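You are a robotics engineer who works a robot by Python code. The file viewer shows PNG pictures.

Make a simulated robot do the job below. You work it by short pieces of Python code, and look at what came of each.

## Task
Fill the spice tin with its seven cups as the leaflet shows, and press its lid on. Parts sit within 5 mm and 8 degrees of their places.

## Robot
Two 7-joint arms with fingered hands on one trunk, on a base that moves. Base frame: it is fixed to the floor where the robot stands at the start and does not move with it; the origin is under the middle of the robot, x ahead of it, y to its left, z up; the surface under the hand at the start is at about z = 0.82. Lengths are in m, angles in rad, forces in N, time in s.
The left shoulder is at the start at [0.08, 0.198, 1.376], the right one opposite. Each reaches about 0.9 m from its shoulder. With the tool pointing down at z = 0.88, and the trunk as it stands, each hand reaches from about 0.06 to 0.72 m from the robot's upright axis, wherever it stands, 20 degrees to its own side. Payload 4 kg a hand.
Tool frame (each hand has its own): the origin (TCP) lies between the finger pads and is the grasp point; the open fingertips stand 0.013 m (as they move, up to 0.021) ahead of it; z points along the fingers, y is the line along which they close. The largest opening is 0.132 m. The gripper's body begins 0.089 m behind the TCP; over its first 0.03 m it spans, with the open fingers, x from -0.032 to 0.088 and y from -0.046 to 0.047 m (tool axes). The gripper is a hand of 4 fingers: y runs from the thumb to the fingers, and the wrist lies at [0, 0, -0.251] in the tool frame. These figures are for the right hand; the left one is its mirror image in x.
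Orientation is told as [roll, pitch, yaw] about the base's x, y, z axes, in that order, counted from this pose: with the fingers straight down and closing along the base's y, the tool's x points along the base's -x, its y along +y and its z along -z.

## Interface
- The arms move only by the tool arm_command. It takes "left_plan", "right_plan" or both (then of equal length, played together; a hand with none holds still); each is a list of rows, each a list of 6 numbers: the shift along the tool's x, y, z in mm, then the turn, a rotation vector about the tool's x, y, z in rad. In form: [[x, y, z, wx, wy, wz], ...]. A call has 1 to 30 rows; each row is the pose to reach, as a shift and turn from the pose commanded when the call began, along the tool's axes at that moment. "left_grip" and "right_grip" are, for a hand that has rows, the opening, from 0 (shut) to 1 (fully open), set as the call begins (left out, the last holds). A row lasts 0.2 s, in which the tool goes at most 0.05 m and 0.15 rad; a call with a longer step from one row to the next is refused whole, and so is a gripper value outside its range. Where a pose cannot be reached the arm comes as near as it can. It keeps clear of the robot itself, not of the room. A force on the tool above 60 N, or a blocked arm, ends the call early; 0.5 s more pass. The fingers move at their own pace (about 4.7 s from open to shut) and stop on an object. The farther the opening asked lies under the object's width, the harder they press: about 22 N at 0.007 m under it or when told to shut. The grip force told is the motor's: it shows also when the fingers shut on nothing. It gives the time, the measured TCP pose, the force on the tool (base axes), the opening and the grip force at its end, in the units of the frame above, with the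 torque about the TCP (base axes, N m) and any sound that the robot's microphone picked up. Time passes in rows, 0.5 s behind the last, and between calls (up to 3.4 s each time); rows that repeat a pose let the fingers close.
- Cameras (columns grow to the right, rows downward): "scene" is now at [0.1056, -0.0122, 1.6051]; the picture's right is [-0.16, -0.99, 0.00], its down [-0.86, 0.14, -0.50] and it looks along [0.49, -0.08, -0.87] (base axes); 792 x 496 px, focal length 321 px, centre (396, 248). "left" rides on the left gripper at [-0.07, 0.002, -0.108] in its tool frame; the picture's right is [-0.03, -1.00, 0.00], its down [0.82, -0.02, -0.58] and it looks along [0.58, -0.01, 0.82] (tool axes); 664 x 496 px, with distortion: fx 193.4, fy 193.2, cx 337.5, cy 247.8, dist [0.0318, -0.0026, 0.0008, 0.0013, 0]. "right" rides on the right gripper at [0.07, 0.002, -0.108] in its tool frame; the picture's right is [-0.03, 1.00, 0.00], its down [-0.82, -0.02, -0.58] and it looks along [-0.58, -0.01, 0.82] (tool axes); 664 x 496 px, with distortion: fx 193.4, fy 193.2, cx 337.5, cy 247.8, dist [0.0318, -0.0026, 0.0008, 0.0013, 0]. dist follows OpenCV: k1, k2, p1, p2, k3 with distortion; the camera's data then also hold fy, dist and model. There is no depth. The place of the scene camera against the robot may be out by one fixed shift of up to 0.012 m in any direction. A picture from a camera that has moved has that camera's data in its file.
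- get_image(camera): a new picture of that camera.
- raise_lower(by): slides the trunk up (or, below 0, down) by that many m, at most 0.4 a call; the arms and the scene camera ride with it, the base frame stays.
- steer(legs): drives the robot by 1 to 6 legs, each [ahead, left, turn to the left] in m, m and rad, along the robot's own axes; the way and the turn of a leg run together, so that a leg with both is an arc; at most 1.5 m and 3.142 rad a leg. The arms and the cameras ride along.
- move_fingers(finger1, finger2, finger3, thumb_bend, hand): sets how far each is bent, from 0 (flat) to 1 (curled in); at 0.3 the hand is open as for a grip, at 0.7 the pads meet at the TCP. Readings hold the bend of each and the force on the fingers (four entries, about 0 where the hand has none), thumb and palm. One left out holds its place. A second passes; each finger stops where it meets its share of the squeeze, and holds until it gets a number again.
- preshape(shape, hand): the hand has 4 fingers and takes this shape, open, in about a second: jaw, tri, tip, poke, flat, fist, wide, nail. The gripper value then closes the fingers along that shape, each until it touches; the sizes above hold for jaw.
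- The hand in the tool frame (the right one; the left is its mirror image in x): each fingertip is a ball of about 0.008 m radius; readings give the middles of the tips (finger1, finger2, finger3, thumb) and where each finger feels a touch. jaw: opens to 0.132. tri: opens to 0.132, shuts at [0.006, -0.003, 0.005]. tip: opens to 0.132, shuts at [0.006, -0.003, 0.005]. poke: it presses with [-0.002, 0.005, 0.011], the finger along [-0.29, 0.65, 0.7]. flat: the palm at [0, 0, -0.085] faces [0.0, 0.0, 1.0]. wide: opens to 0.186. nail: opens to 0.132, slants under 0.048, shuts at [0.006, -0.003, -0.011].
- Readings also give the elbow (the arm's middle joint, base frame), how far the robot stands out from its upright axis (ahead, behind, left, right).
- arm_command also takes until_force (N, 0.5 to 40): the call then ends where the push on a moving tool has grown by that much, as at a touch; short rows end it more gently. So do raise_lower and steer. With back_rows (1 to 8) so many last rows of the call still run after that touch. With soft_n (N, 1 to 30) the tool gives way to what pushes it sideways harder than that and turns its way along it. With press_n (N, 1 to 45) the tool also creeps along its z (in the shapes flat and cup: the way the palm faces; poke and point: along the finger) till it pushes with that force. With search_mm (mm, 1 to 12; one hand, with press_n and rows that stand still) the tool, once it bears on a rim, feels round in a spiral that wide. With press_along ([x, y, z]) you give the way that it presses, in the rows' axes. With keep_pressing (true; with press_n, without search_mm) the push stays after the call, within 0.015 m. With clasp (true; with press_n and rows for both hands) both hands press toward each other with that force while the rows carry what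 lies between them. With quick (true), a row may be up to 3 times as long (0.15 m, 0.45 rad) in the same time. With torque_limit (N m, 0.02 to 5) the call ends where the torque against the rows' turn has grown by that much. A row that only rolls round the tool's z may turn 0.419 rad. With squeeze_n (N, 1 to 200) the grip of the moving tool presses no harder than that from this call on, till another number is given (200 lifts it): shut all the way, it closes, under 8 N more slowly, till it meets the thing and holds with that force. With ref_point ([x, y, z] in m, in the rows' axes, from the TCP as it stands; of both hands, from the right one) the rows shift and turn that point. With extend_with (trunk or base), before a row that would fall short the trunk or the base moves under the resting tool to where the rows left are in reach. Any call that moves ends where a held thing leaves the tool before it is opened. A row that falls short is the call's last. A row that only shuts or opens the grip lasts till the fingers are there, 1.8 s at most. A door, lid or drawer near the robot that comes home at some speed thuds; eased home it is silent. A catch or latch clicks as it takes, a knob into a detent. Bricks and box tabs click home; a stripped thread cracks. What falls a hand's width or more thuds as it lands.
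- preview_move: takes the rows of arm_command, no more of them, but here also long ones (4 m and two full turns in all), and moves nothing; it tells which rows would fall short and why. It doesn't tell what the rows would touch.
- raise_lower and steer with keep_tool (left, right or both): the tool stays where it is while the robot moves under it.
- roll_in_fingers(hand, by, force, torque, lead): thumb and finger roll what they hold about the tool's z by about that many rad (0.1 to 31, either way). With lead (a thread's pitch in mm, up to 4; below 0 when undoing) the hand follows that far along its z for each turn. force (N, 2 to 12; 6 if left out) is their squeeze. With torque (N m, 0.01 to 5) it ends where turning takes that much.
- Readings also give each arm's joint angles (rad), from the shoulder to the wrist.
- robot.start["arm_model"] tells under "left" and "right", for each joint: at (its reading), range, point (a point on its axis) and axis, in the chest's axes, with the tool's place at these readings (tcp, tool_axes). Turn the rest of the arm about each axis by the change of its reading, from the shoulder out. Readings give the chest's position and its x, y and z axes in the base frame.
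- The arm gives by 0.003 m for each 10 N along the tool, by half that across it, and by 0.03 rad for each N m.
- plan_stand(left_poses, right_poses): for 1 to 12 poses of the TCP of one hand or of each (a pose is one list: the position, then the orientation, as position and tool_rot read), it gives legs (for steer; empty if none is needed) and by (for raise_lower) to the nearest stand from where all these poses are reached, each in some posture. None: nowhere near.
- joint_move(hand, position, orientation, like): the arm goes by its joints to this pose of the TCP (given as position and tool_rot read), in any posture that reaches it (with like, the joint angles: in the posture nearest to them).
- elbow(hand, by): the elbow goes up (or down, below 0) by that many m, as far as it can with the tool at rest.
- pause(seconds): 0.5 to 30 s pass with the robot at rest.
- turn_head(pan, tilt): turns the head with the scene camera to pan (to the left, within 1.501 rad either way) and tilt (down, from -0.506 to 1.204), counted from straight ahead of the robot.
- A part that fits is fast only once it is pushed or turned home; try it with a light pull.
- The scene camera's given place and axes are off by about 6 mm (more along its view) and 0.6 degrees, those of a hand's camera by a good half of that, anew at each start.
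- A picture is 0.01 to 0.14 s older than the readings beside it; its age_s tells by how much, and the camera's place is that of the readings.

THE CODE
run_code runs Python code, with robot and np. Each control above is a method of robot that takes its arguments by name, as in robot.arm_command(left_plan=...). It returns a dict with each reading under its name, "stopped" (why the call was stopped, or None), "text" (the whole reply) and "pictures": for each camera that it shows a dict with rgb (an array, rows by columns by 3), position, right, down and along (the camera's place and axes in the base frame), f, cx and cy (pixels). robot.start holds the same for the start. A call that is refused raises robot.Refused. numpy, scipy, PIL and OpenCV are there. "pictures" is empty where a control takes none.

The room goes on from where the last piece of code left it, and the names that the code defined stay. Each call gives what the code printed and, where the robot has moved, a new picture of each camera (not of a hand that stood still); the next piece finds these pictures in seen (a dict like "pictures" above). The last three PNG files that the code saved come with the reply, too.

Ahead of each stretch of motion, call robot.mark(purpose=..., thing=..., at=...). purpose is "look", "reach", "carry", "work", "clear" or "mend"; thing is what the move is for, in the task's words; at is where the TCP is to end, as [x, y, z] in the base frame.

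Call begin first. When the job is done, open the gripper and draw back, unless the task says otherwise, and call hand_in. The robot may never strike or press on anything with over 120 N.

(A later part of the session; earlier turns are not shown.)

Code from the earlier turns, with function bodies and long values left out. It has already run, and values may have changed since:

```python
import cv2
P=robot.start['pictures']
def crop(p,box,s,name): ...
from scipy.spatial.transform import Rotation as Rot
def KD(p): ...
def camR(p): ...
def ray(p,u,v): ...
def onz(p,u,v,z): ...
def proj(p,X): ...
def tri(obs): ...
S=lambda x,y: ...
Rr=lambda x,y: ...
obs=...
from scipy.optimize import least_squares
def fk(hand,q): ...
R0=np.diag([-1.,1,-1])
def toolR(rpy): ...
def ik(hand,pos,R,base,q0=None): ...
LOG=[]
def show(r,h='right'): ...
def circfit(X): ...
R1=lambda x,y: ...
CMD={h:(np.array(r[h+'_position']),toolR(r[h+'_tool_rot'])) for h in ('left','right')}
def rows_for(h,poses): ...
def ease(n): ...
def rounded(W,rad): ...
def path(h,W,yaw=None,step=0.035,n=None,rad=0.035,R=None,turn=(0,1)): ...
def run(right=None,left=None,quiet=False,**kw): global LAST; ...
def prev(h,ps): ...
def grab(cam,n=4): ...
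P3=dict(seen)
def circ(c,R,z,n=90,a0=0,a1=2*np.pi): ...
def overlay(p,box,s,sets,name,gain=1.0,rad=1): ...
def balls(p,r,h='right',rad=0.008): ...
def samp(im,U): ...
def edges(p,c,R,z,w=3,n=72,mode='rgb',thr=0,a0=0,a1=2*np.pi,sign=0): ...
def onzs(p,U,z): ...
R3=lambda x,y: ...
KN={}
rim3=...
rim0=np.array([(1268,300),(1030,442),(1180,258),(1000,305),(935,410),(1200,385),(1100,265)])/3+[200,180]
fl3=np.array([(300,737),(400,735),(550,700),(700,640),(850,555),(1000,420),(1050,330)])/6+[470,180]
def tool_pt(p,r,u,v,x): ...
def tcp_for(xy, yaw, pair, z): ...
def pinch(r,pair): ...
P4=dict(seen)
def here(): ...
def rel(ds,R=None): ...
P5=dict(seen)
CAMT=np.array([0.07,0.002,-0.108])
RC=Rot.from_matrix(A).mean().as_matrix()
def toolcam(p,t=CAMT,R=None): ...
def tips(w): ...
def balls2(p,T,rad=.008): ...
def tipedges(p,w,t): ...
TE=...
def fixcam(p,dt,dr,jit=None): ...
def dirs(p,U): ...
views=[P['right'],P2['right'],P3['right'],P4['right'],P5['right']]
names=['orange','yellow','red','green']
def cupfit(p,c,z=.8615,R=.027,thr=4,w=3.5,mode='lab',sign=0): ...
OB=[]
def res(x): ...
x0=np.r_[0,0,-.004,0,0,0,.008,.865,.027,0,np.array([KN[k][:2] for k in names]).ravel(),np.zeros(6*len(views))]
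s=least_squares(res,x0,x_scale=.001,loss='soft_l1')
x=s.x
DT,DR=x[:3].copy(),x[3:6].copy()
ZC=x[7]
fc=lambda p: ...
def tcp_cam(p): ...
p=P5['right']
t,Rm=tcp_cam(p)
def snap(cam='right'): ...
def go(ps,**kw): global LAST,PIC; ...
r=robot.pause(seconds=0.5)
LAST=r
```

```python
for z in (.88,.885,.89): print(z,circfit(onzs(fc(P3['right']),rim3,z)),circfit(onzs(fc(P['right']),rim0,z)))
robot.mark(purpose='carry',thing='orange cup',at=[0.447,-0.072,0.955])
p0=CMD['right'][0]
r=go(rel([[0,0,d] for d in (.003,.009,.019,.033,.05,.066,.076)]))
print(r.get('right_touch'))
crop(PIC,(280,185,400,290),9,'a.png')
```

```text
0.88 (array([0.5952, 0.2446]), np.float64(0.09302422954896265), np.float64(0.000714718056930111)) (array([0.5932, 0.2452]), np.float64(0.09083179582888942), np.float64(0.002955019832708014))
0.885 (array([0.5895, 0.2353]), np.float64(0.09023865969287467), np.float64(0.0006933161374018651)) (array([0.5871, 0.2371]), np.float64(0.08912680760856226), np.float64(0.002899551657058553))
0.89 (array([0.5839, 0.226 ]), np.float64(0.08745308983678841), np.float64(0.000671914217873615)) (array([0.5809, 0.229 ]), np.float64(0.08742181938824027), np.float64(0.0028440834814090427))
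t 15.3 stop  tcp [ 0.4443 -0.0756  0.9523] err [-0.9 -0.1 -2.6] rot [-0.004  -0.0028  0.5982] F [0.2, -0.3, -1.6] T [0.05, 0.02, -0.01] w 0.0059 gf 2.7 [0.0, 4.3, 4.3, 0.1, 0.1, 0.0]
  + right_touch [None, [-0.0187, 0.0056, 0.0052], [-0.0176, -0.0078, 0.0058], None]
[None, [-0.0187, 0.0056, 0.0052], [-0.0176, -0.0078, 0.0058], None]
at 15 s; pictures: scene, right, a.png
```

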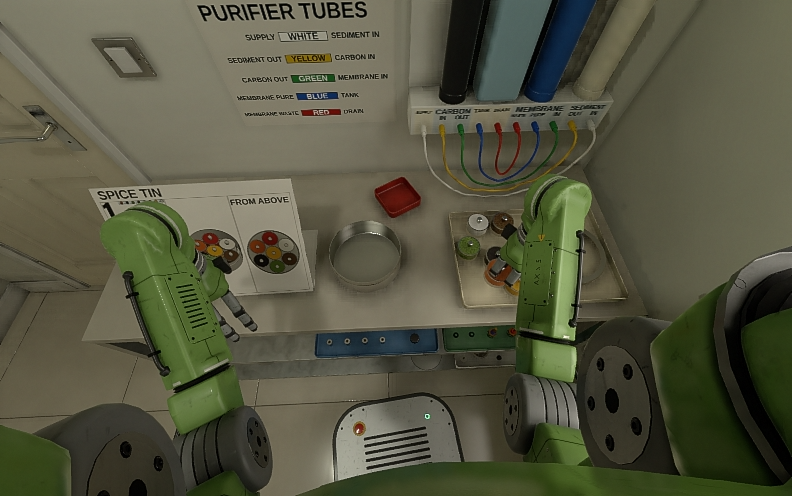

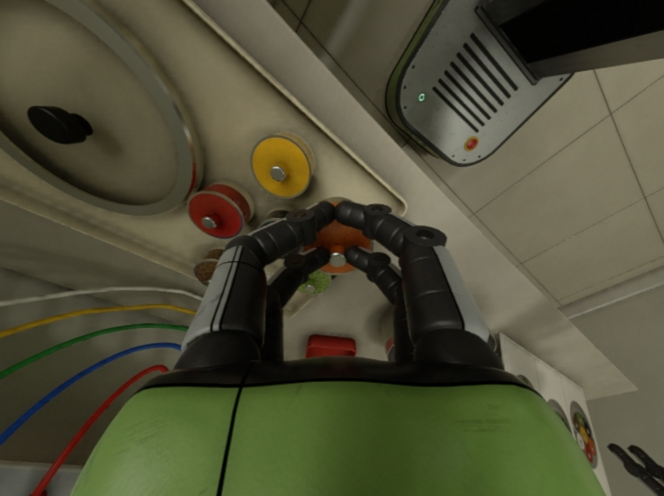

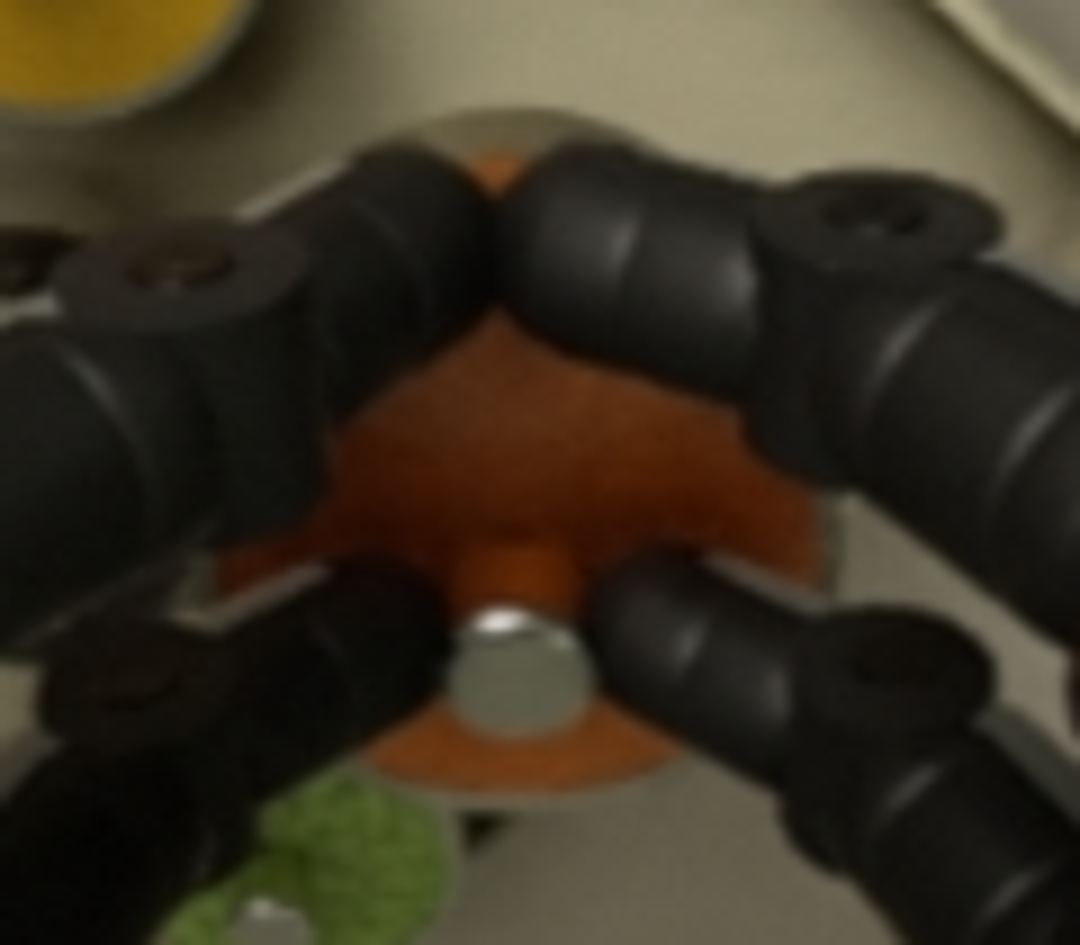

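```python
P6=dict(seen)
TIN=np.array([.589,.235]);TH0=-0.11
ANG={k:TH0+np.radians(a) for k,a in dict(red=0,orange=60,black=120,green=180,brown=240,white=300).items()}
def slot(k,rad): return TIN+rad*np.array([np.cos(ANG[k]),np.sin(ANG[k])])
tg=tcp_for(slot('orange',.05),.6,-1,.955)
ps=path('right',[[.52,.09,.975],tg],step=.04,rad=.15);t=prev('right',ps);print(t)
if 'short' not in t:
    robot.mark(purpose='carry',thing='orange cup',at=tg.tolist())
    r=go(ps,squeeze_n=24)
```

```text
every row is in reach
t 21.1 stop  tcp [0.6018 0.2625 0.9531] err [-2.  -2.6 -1.9] rot [-0.0026 -0.0008  0.5983] F [-0.4, 0.2, -1.0] T [0.04, 0.01, -0.04] w 0.0079 gf 2.3 [0.0, 8.9, 9.0, 0.0, 0.0, 0.1]
  + right_touch [None, [-0.0177, 0.0058, 0.0061], [-0.0173, -0.0076, 0.0061], None]
at 21 s; pictures: scene, right
```

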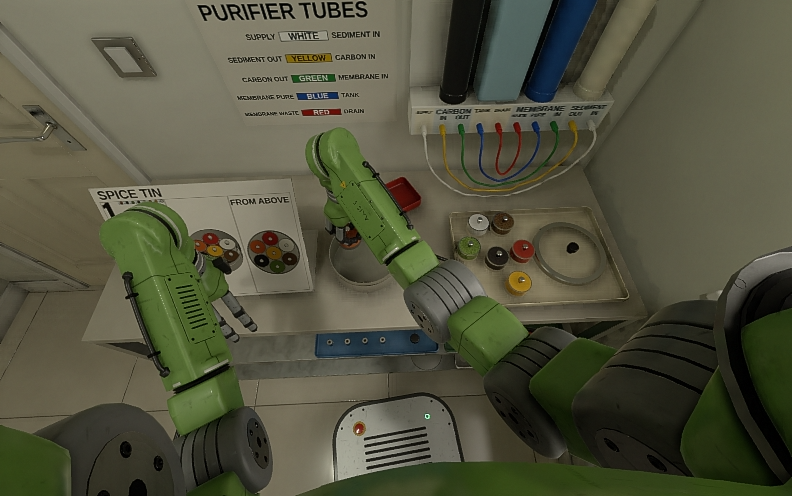

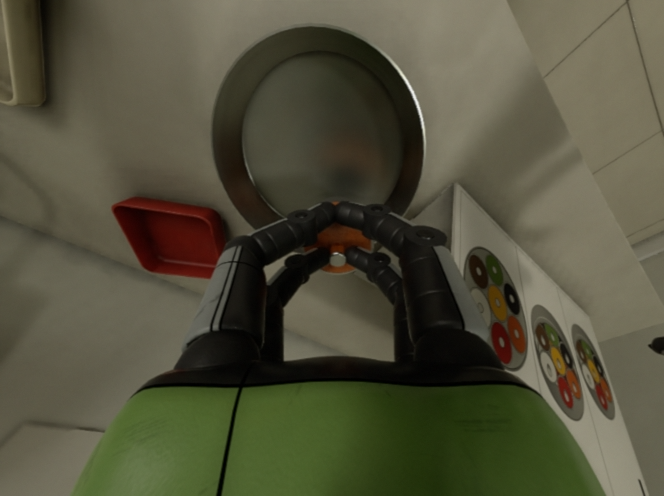

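```python
P7=dict(seen);g7=grab('right');print(tcp_cam(P7['right'])[0],tcp_cam(g7)[0],CMD['right'][0])
p=fc(g7)
overlay(p,(195,10,445,290),4,[circ(TIN,.09,.885),circ(TIN,.09,.825)],'a.png',1.5)
```

```text
[0.6018 0.2625 0.9531] [0.6017 0.2626 0.953 ] [0.6037 0.2651 0.955 ]
at 23 s; pictures: a.png
```

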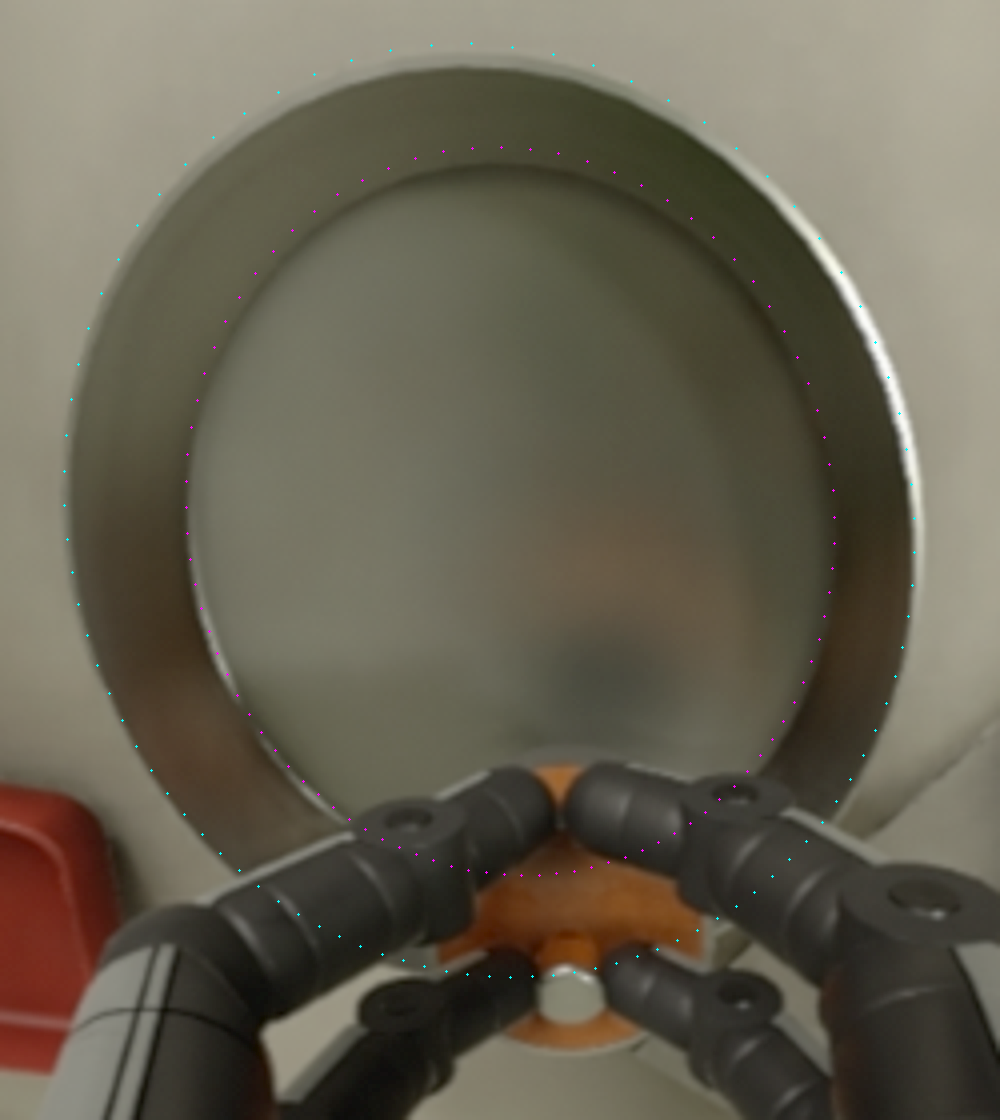

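```python
def fitc(p,c,R,z,w=4,sign=1,thr=8,a0=0,a1=2*np.pi,n=120,fixR=False):
    x=np.r_[c[:2],R]
    for it in range(3):
        e=edges(p,x[:2],x[2],z,mode='gray',thr=thr,w=w if it==0 else 2,sign=sign,a0=a0,a1=a1,n=n)
        if len(e)<8: return x,0,e
        X=onzs(p,e,z)[:,:2]
        s=least_squares(lambda x:np.r_[1000*(np.linalg.norm(X-x[:2],axis=1)-(R if fixR else x[2])),(x[2]-R)*fixR],x,loss='cauchy',f_scale=.3,x_scale=.001);x=s.x
    ok=np.abs(s.fun[:-1])<.8
    return x,int(ok.sum()),e[ok]
xr,n,e7=fitc(p,[.591,.237],.089,.885,a0=1.5,a1=6.1);print(xr,n)
xf,n,f7=fitc(p,[.592,.238],.089,.825,sign=-1,thr=4,a0=1.5,a1=6.1);print(xf,n)
p3=fc(P3['right']);x3,n,e3=fitc(p3,[.5895,.2353],.0902,.885,thr=6,w=2);print(x3,n)
for z in (.882,.883,.884,.885,.886):print(z,circfit(onzs(p,e7,z)),circfit(onzs(p3,e3,z)))
for z in (.822,.824,.826,.828):print(z,circfit(onzs(p,f7,z)),circfit(onzs(p3,fl3,z)))
overlay(p,(195,10,445,290),4,[e7,f7],'a.png',1.5)
# cup outer size
p5=fc(P5['right']);cy,_=cupfit(p5,[.4533,-.1355],z=ZC);print(cy)
overlay(p5,(200,130,320,235),9,[circ(cy,.029,ZC),circ(cy,.029,.826),circ(cy,.007,.879,24),circ(cy,.007,ZC,24)],'b.png',1.5)
```

```text
[0.5911 0.2367 0.0904] 101
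[0.5934 0.2377 0.0905] 77
[0.5903 0.2356 0.09  ] 70
0.882 (array([0.5919, 0.2369]), np.float64(0.0919478839904193), np.float64(0.0001838771216032817)) (array([0.5936, 0.2412]), np.float64(0.09177262507864407), np.float64(0.0003007038380805591))
0.883 (array([0.5917, 0.2369]), np.float64(0.09144753698156378), np.float64(0.0001828765290523841)) (array([0.5925, 0.2394]), np.float64(0.09121634381748675), np.float64(0.000298881116869971))
0.884 (array([0.5914, 0.2368]), np.float64(0.09094718997271017), np.float64(0.00018187593650149806)) (array([0.5914, 0.2375]), np.float64(0.09066006255632861), np.float64(0.0002970583956593802))
0.885 (array([0.5911, 0.2367]), np.float64(0.09044684296385573), np.float64(0.0001808753439506017)) (array([0.5902, 0.2356]), np.float64(0.0901037812951721), np.float64(0.00029523567444879475))
0.886 (array([0.5908, 0.2367]), np.float64(0.08994649595499551), np.float64(0.0001798747513997089)) (array([0.5891, 0.2338]), np.float64(0.08954750003401817), np.float64(0.0002934129532382043))
0.822 (array([0.5941, 0.2378]), np.float64(0.09162565932805017), np.float64(0.00031436669158912294)) (array([0.596 , 0.2438]), np.float64(0.09063596538740458), np.float64(0.0004916525708295889))
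0.824 (array([0.5937, 0.2377]), np.float64(0.0908739152678161), np.float64(0.0003117874654763691)) (array([0.5943, 0.2411]), np.float64(0.08983022363325097), np.float64(0.00048728184445005263))
0.826 (array([0.5932, 0.2376]), np.float64(0.09012217120758238), np.float64(0.00030920823936361996)) (array([0.5926, 0.2383]), np.float64(0.0890244818791048), np.float64(0.00048291111807054334))
0.828 (array([0.5928, 0.2375]), np.float64(0.08937042714735617), np.float64(0.0003066290132508629)) (array([0.5909, 0.2356]), np.float64(0.0882187401249465), np.float64(0.0004785403916910482))
[ 0.4531 -0.1349  0.0274]
at 23 s; pictures: a.png, b.png
```

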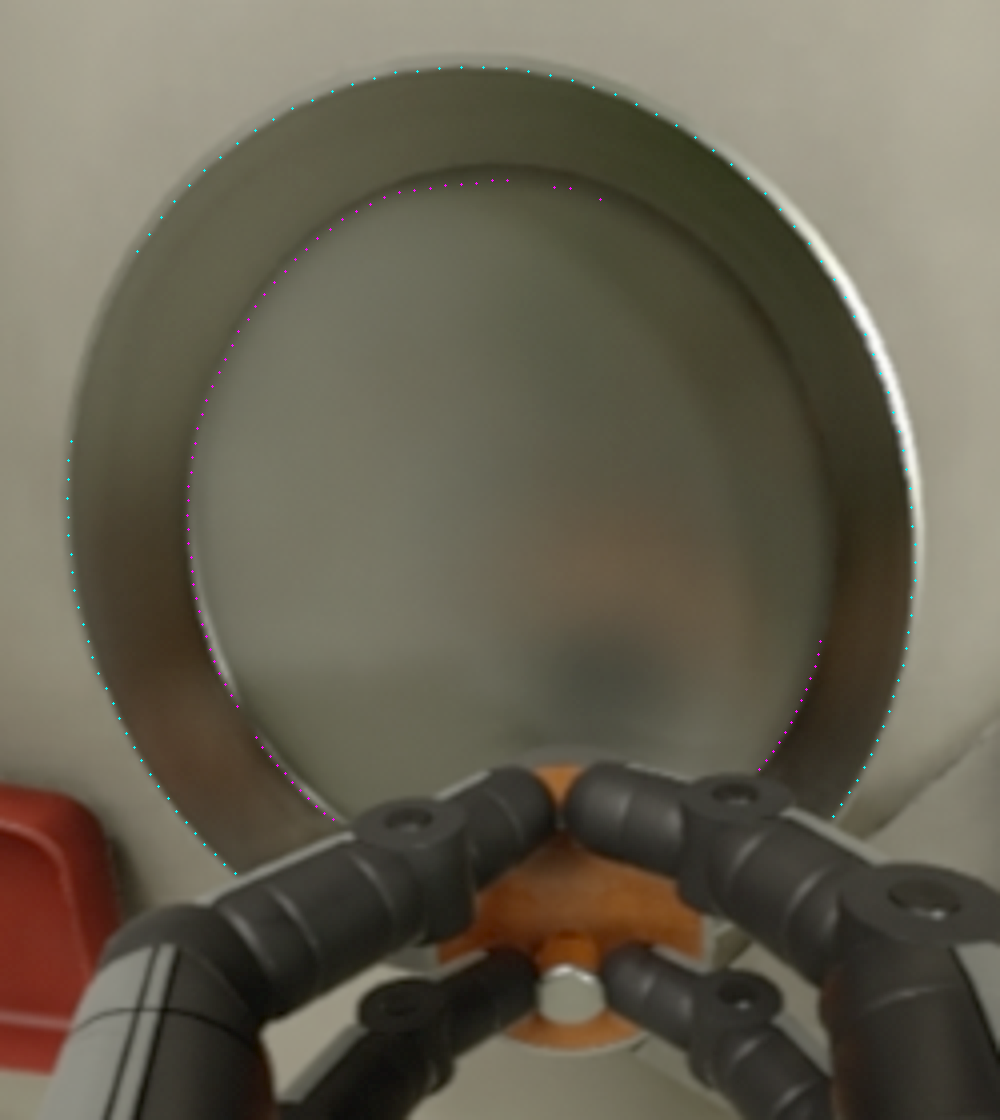

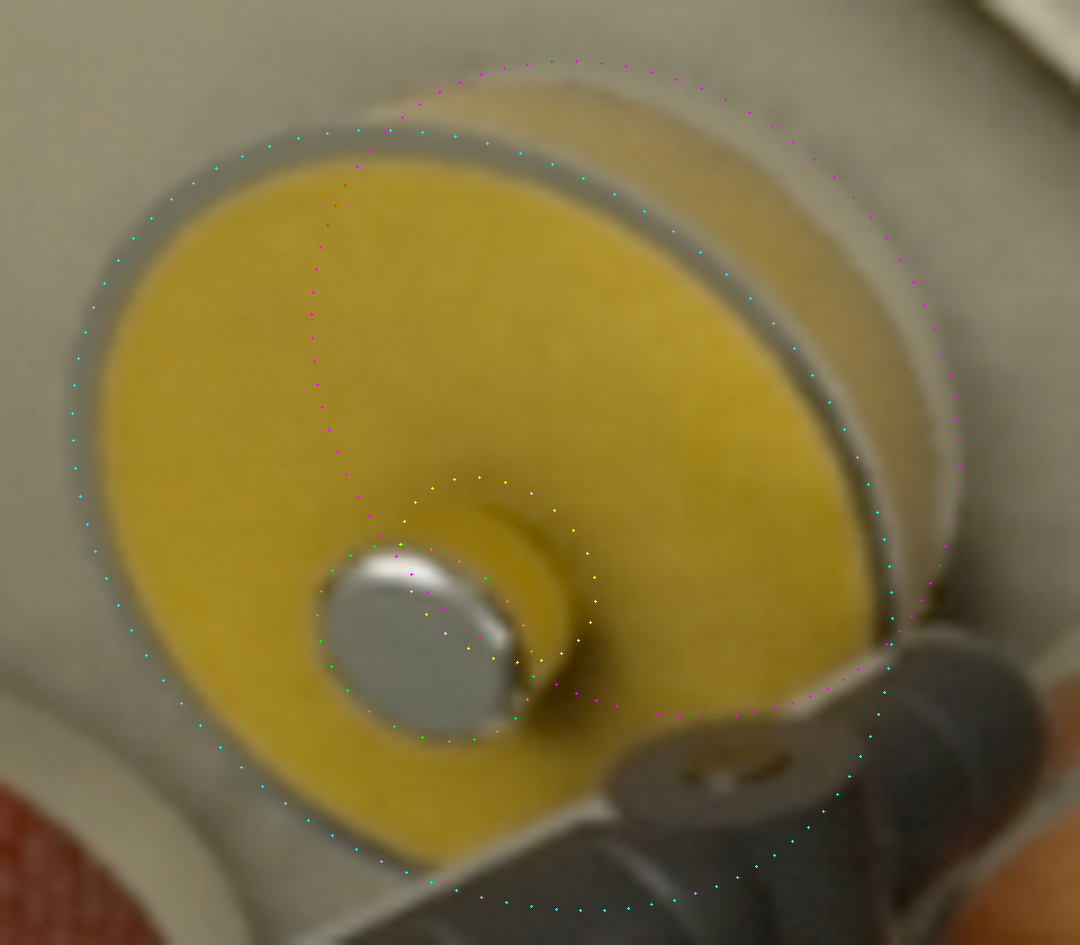

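```python
TIN=np.array([.5913,.2368]);RT=.0907;ZR=.8844;ZK=.879;RING=.0607
def knob_px(p,guess,rpx):
    # knob top: low-chroma blob near the guess
    im=cv2.resize(p['rgb'][int(guess[1])-16:int(guess[1])+16,int(guess[0])-16:int(guess[0])+16],None,fx=8,fy=8,interpolation=cv2.INTER_CUBIC)
    return im
def held_overlay(pic,k_tool,name='a.png',box=(275,150,405,290)):
    q=fixcam(toolcam(pic),DT,DR);x,y,z=k_tool
    overlay(q,box,8,[circ((x,y),.007,z,24),circ((x,y),.0274,z+.014),circ((x,y),.029,z+.053)],name,1.5)
q=fixcam(toolcam(g7),DT,DR);kt=onz(q,195+569/4,10+1000/4,0.0004);print(kt)
held_overlay(g7,kt)
def cup_xy(pic,kt):
    t,Rm=tcp_cam(pic);return (t+Rm@(kt+[0,0,.03]))[:2]
c=cup_xy(g7,kt);d=slot('orange',.0595)-c;print(c,d)
dz=.884-tcp_cam(g7)[0][2]
p0=CMD['right'][0]
ps=path('right',[p0+np.r_[d*.6,dz*.6],p0+np.r_[d,dz]],n=8)
robot.mark(purpose='carry',thing='orange cup',at=tcp_for(slot('orange',RING),.6,-1,.878).tolist())
r=go(ps)
g8=grab('right',3);p=fc(g8)
xr,n,e=fitc(p,TIN,RT,ZR);print(xr,n,fitc(p,TIN,RT,ZR,fixR=True)[:2]);c=cup_xy(g8,kt);print(c,slot('orange',RING)-c)
overlay(p,(100,0,560,340),2.5,[circ(TIN,RT,ZR),circ(TIN,RT,.825),e],'b.png',1.5)
```

```text
[-0.0186 -0.0006  0.0004]
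[0.6175 0.2725] [0.0091 0.0123]
t 26.1 stop  tcp [0.6108 0.276  0.8858] err [-2.  -1.4 -0.1] rot [-0.0024 -0.0005  0.6001] F [0.3, -0.4, -0.5] T [-0.03, 0.03, 0.0] w 0.0081 gf 21.9 [0.0, 6.4, 6.2, 0.0, 0.0, 0.0]
  + right_touch [None, [-0.0179, 0.0058, 0.006], [-0.018, -0.0072, 0.0059], None]
[0.5915 0.2378 0.0912] 56 (array([0.5915, 0.2384, 0.0907]), 42)
[0.6265 0.2859] [ 0.0007 -0.0002]
at 26 s; pictures: scene, right, a.png, b.png
```

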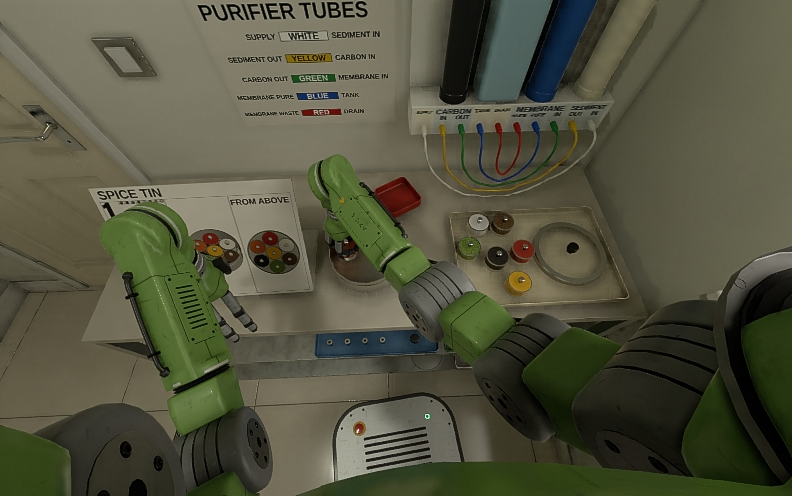

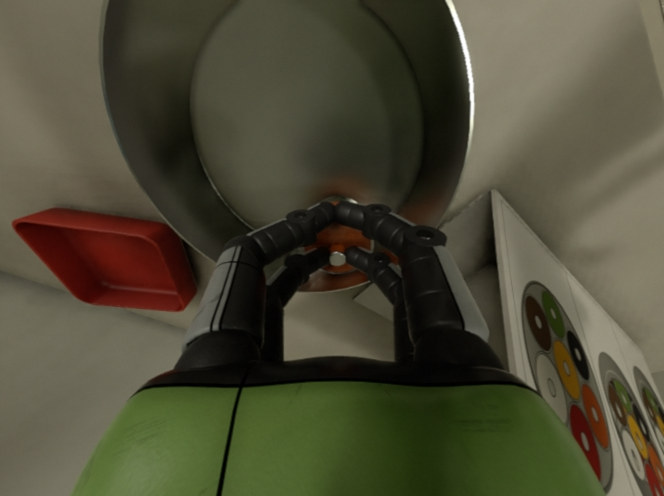

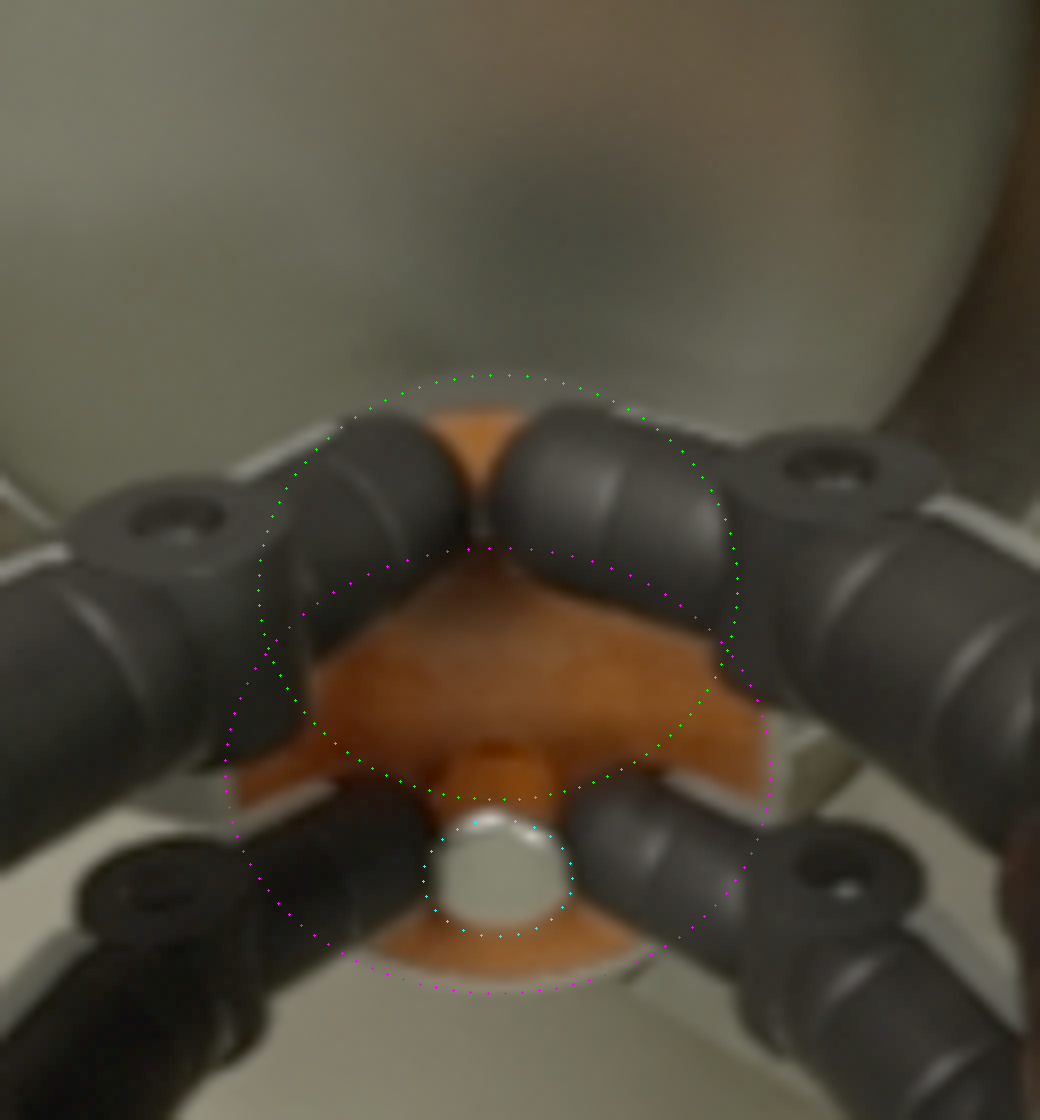

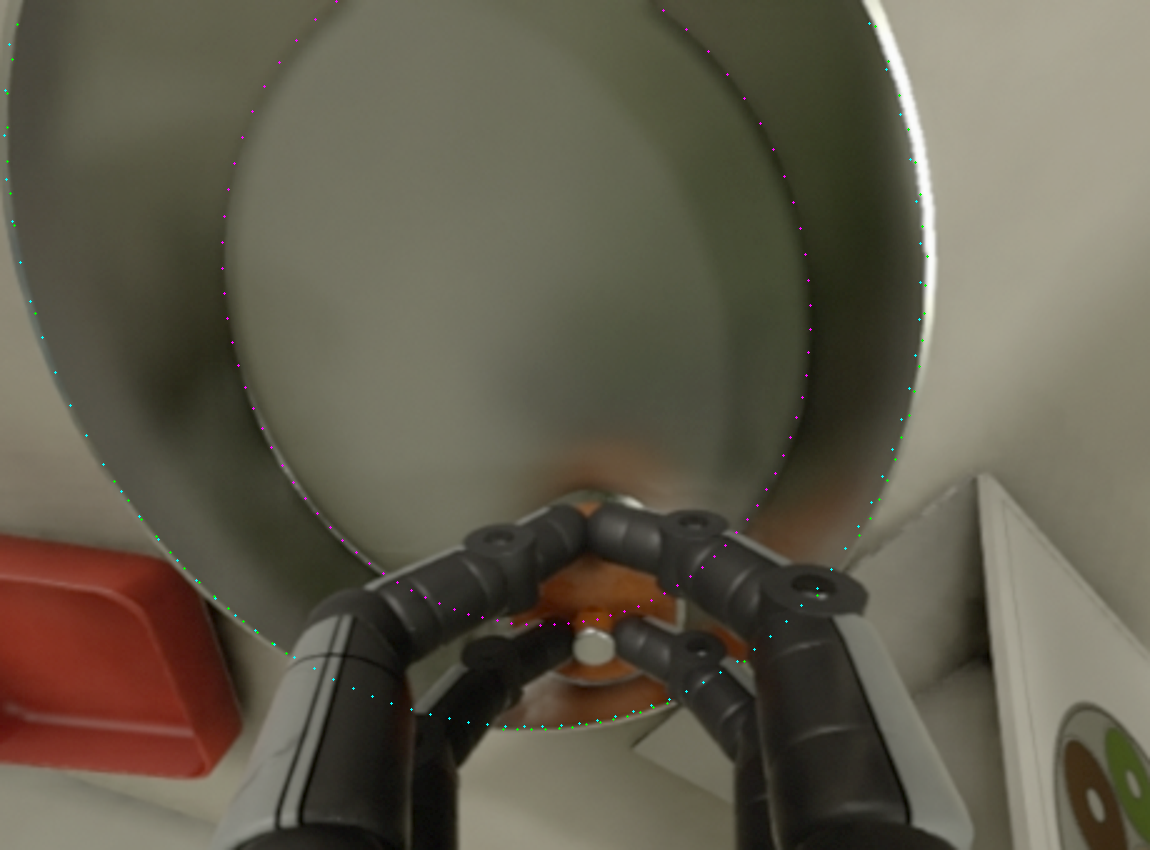

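```python
def setdown(d,zend=.874,zslow=.882,f=2.5,fast=.004):
    z=tcp_cam(snap())[0][2];zs=[];zz=z
    while zz>zend:
        zz-=min(fast,max(.0012,(zz-zslow)*.6+.0012));zs.append(zz)
    return go(rel([[d[0],d[1],q-z] for q in zs]),until_force=f)
r=setdown([.0009,.0008])
print(cup_xy(PIC,kt),slot('orange',RING),r.get('right_touch'))
```

```text
(resync) t 29.7 stop stopped in row 5 (right hand): the force on the tool changed tcp [0.6122 0.2752 0.881 ] err [-1.6 -3.   7.1] rot [-0.0026 -0.0024  0.5975] F [0.0, -0.7, 2.1] T [0.02, -0.02, 0.01] w 0.0088 gf 2.8 [0.0, 4.4, 4.6, 0.0, 0.1, 0.0]
  + right_touch [None, [-0.0172, 0.0065, 0.0058], [-0.0186, -0.008, 0.0057], None]
[0.628  0.2852] [0.6272 0.2857] [None, [-0.0172, 0.0065, 0.0058], [-0.0186, -0.008, 0.0057], None]
at 30 s; pictures: scene, right
```

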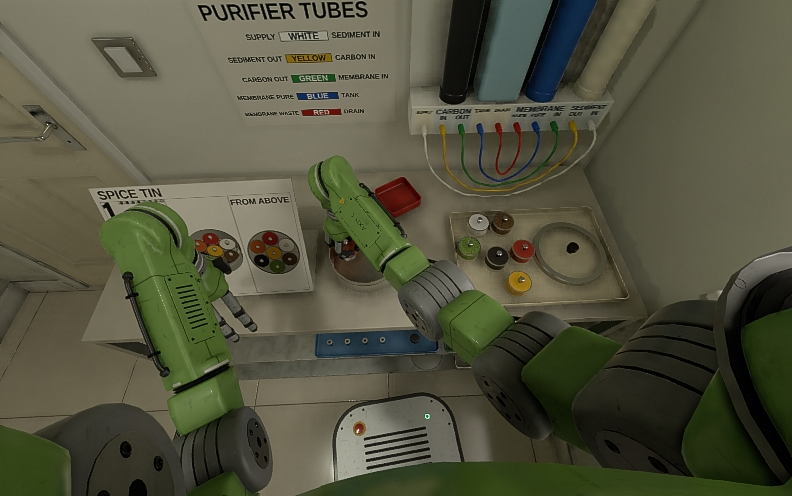

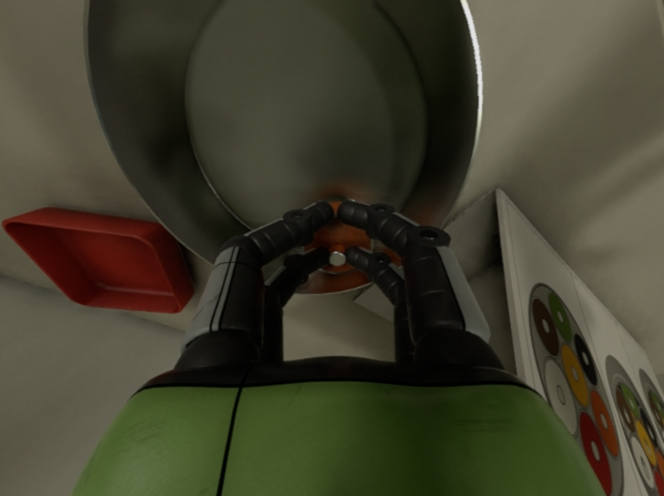

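```python
def tinfix(pic,w=6):
    # shift of the camera that puts the rim on its known circle; returns corrected picture data and the shift
    p=fc(pic);x,n,e=fitc(p,TIN,RT,ZR,w=w,n=180)
    def f(d):
        q=dict(p);q['position']=p['position']+d;return np.r_[1000*(np.linalg.norm(onzs(q,e,ZR)[:,:2]-TIN,axis=1)-RT)/.5,d/.002]
    d=least_squares(f,np.zeros(3),x_scale=.001,loss='soft_l1').x
    q=dict(p);q['position']=p['position']+d;return q,d,n
def polar(c,k=None):
    v=np.array(c[:2])-TIN;a=np.arctan2(v[1],v[0])-(ANG[k] if k in ANG else 0)
    return 'r %.1f mm, ang %.1f deg'%(1000*np.linalg.norm(v),np.degrees((a+np.pi)%(2*np.pi)-np.pi))
g9=grab('right',3)
for g in (g7,g8,g9):
    q,d,n=tinfix(g);c=cup_xy(g,kt)+d[:2];print(d,n,tcp_cam(g)[0]+d,polar(c,'orange'))
```

```text
[ 0.0001  0.0001 -0.    ] 117 [0.6018 0.2626 0.953 ] r 44.3 mm, ang 0.0 deg
[ 0.     -0.001  -0.0006] 80 [0.6108 0.275  0.8852] r 59.7 mm, ang 0.1 deg
[0.0006 0.0007 0.    ] 80 [0.6128 0.276  0.8808] r 61.6 mm, ang -0.9 deg
at 30 s; pictures: none, as the robot has not moved
```

```python
def release(k,zup=.915):
    p0,Rc=CMD['right'];dz=zup-p0[2]
    robot.mark(purpose='clear',thing=k+' cup',at=[p0[0],p0[1],zup])
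    r=go(rel([[0,0,0]]*4+[[0,0,dz*f] for f in (.08,.3,.65,1)]),right_grip=0.2)
    return grab('right',3)
def reach(k,yaw,pair,via_z=.94):
    tg=tcp_for(KN[k],yaw,pair,.902);p0=CMD['right'][0]
    a=p0+(tg-p0)*.2;a[2]=via_z;b=p0+(tg-p0)*.93;b[2]=via_z
    ps=path('right',[a,b,tg],yaw=yaw,step=.045,rad=.06);t=prev('right',ps)
    if 'short' in t: print(t);return None
    robot.mark(purpose='reach',thing=k+' cup',at=tg.tolist())
    go(ps);return grab('right',3)
# knob places with the calibrated camera
for k in KN:
    o=obs[k][1];KN[k]=onz(fc(o[0]),o[1],o[2],ZK)
print(KN)
GO={}
g=GO['orange']=release('orange');q,d,n=tinfix(g);c,m=cupfit(q,slot('orange',RING),z=ZC+.001);print(d,n,c,m,polar(c,'orange'))
overlay(q,(260,150,420,300),6,[circ(c,.0274,ZC+.001),circ(c,.007,ZK+.001,24),circ(TIN,RT,ZR,200)],'a.png',1.5)
g=reach('black',-.8,1);p=fc(g)
overlay(p,(260,120,420,270),6,[circ(KN['black'],.0274,ZC),circ(KN['black'],.007,ZK,24)],'b.png',1.5)
```

```text
{'orange': array([ 0.4597, -0.0668,  0.879 ]), 'yellow': array([ 0.4517, -0.136 ,  0.879 ]), 'green': array([ 0.5712, -0.0393,  0.879 ]), 'white': array([ 0.6417, -0.0861,  0.879 ]), 'brown': array([ 0.6368, -0.1549,  0.879 ]), 'black': array([ 0.531, -0.104,  0.879]), 'red': array([ 0.5399, -0.1787,  0.879 ])}
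t 32.4 stop  tcp [0.6139 0.2774 0.9132] err [ 1.7  2.1 -1.8] rot [-0.0043 -0.0047  0.5996] F [0.1, 0.8, -0.5] T [0.01, -0.01, -0.01] w 0.0267 gf 0.1 [0.0, 0.0, 0.1, 0.0, 0.0, 0.0]
[-0.0007  0.0001  0.001 ] 84 [0.627  0.2859 0.0267] 56 r 60.7 mm, ang 0.3 deg
t 36.1 stop  tcp [ 0.5414 -0.1157  0.8993] err [-2.2  1.2 -2.7] rot [ 0.0031 -0.0002 -0.8015] F [0.1, 0.3, 0.7] T [0.0, -0.03, -0.03] w 0.0266 gf 0.0 [0.0, 0.0, 0.0, 0.0, 0.1, 0.0]
at 36 s; pictures: scene, right, a.png, b.png
```

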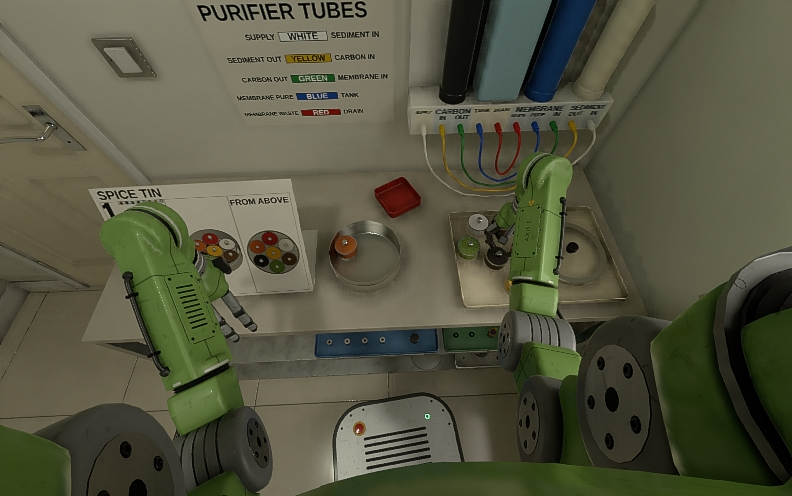

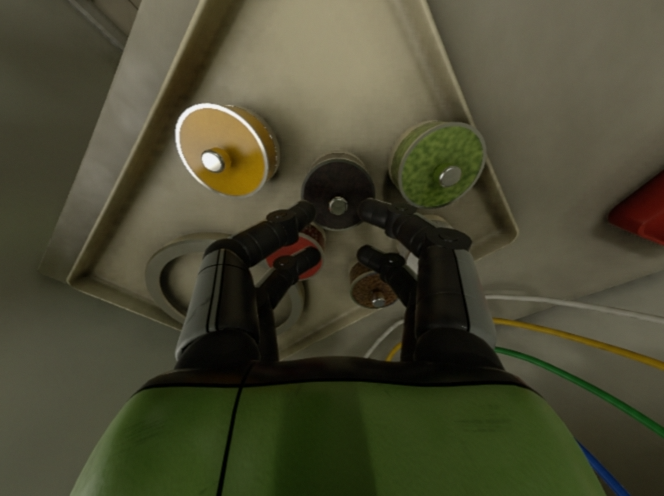

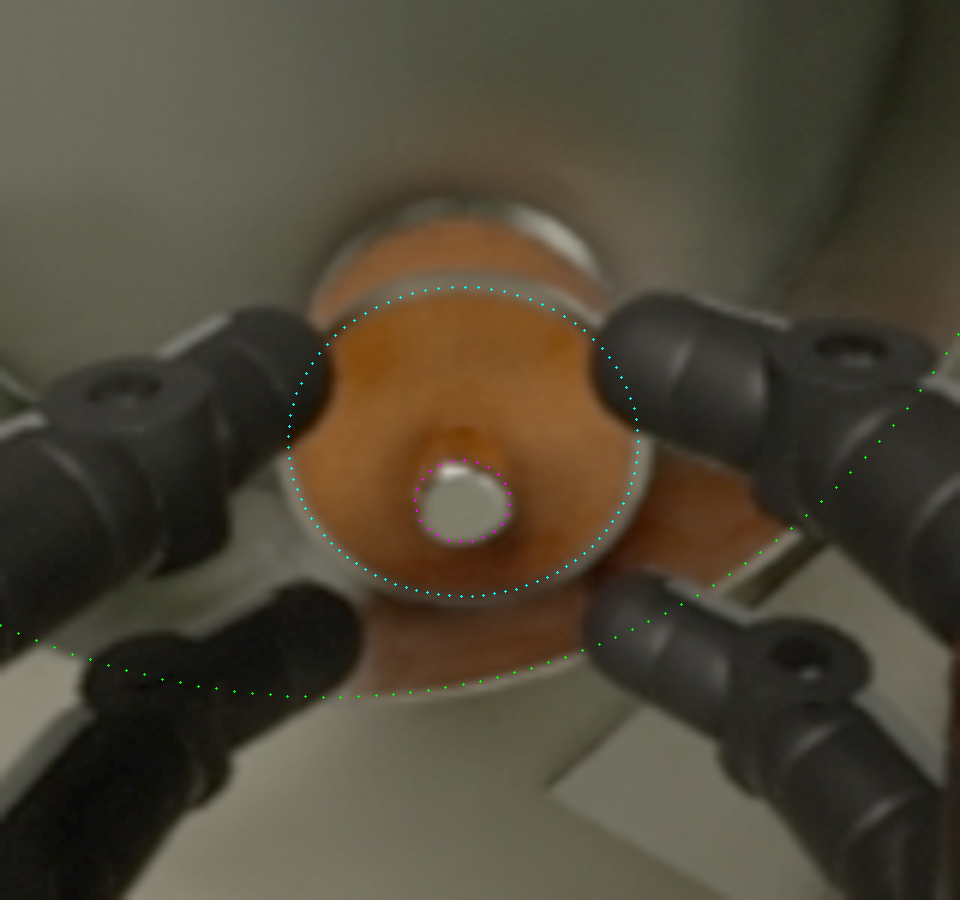

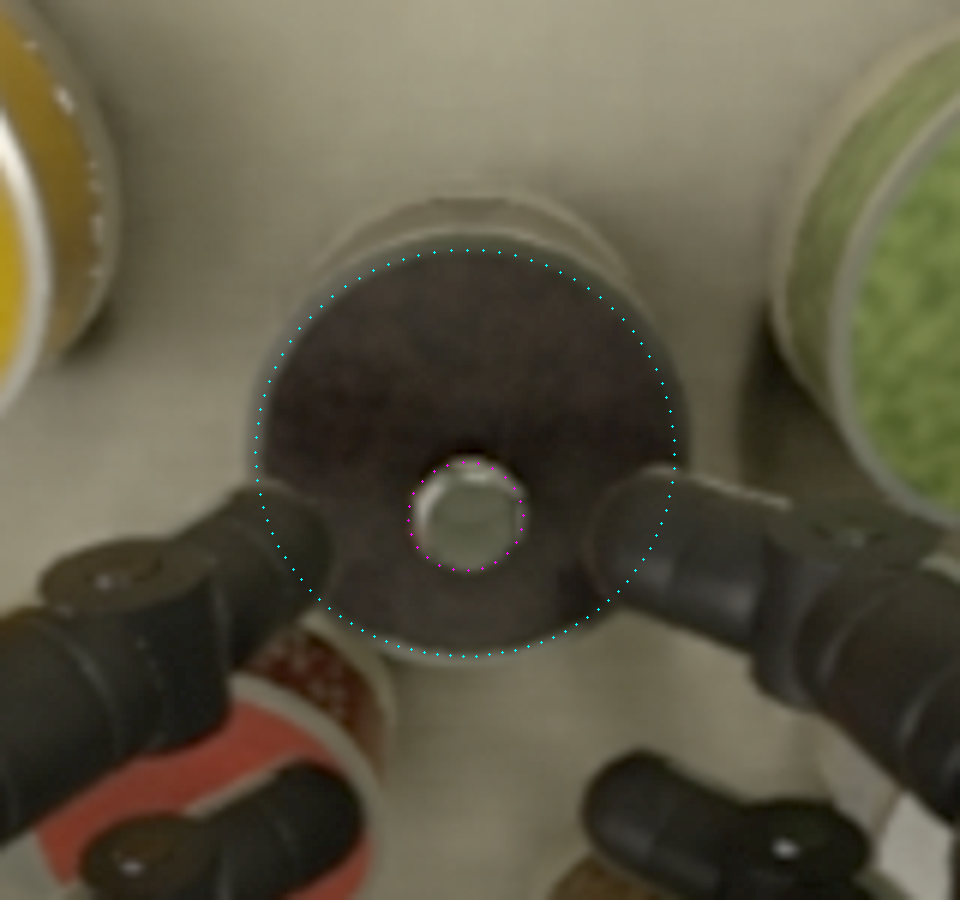

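```python
def pinch_cam(pic,pair):
    t,Rm=tcp_cam(pic);return t+Rm@[pair*.018,0,.005]
def descend(k,g,knob,pair,z=.8798):
    d=np.array(knob[:2])-pinch_cam(g,pair)[:2];dz=z-tcp_cam(g)[0][2];print('corr',d,dz)
    robot.mark(purpose='reach',thing=k+' cup',at=(tcp_cam(g)[0]+np.r_[d,dz]).tolist())
    go(rel([np.r_[d*a,dz*b] for a,b in ((.6,.25),(1,.6),(1,.87),(1,1))]))
    d=np.array(knob[:2])-pinch_cam(PIC,pair)[:2];dz=z-tcp_cam(PIC)[0][2];print('left',d,dz)
    c=np.r_[d,dz]*.6
    r=go(rel([c]*5),right_grip=0,squeeze_n=24)
    return r
kn=onz(p,260+470/6,120+515/6,ZK);print(kn)
r=descend('black',g,kn,1)
held_overlay(PIC,(.018,0,.0006),box=(275,130,405,270))
```

```text
[ 0.5311 -0.1033  0.879 ]
corr [ 0.0022 -0.0006] -0.019505420899106563
t 37.2 stop  tcp [ 0.5452 -0.1154  0.8819] err [-0.6  2.  -0.6] rot [ 0.0027  0.0006 -0.7997] F [0.1, 0.8, 0.4] T [0.01, 0.02, 0.04] w 0.0266 gf 0.1 [0.1, 0.0, 0.1, 0.1, 0.1, 0.1]
left [-0.0015 -0.0008] -0.0020546938245351587
t 38.7 stop  tcp [ 0.5444 -0.1174  0.8804] err [-0.5  0.5 -0.8] rot [ 0.0019  0.001  -0.8004] F [0.2, 0.0, 0.3] T [0.0, 0.0, 0.02] w 0.008 gf 21.8 [6.6, 0.1, 0.1, 0.0, 6.7, 0.1]
  + left_mean force [0.14, -0.11, 0.15]
  + right_mean force [-0.28, 0.04, -0.27]
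  + right_touch [[0.017, 0.0059, 0.0051], None, None, [0.019, -0.008, 0.005]]
at 39 s; pictures: scene, right, a.png
```

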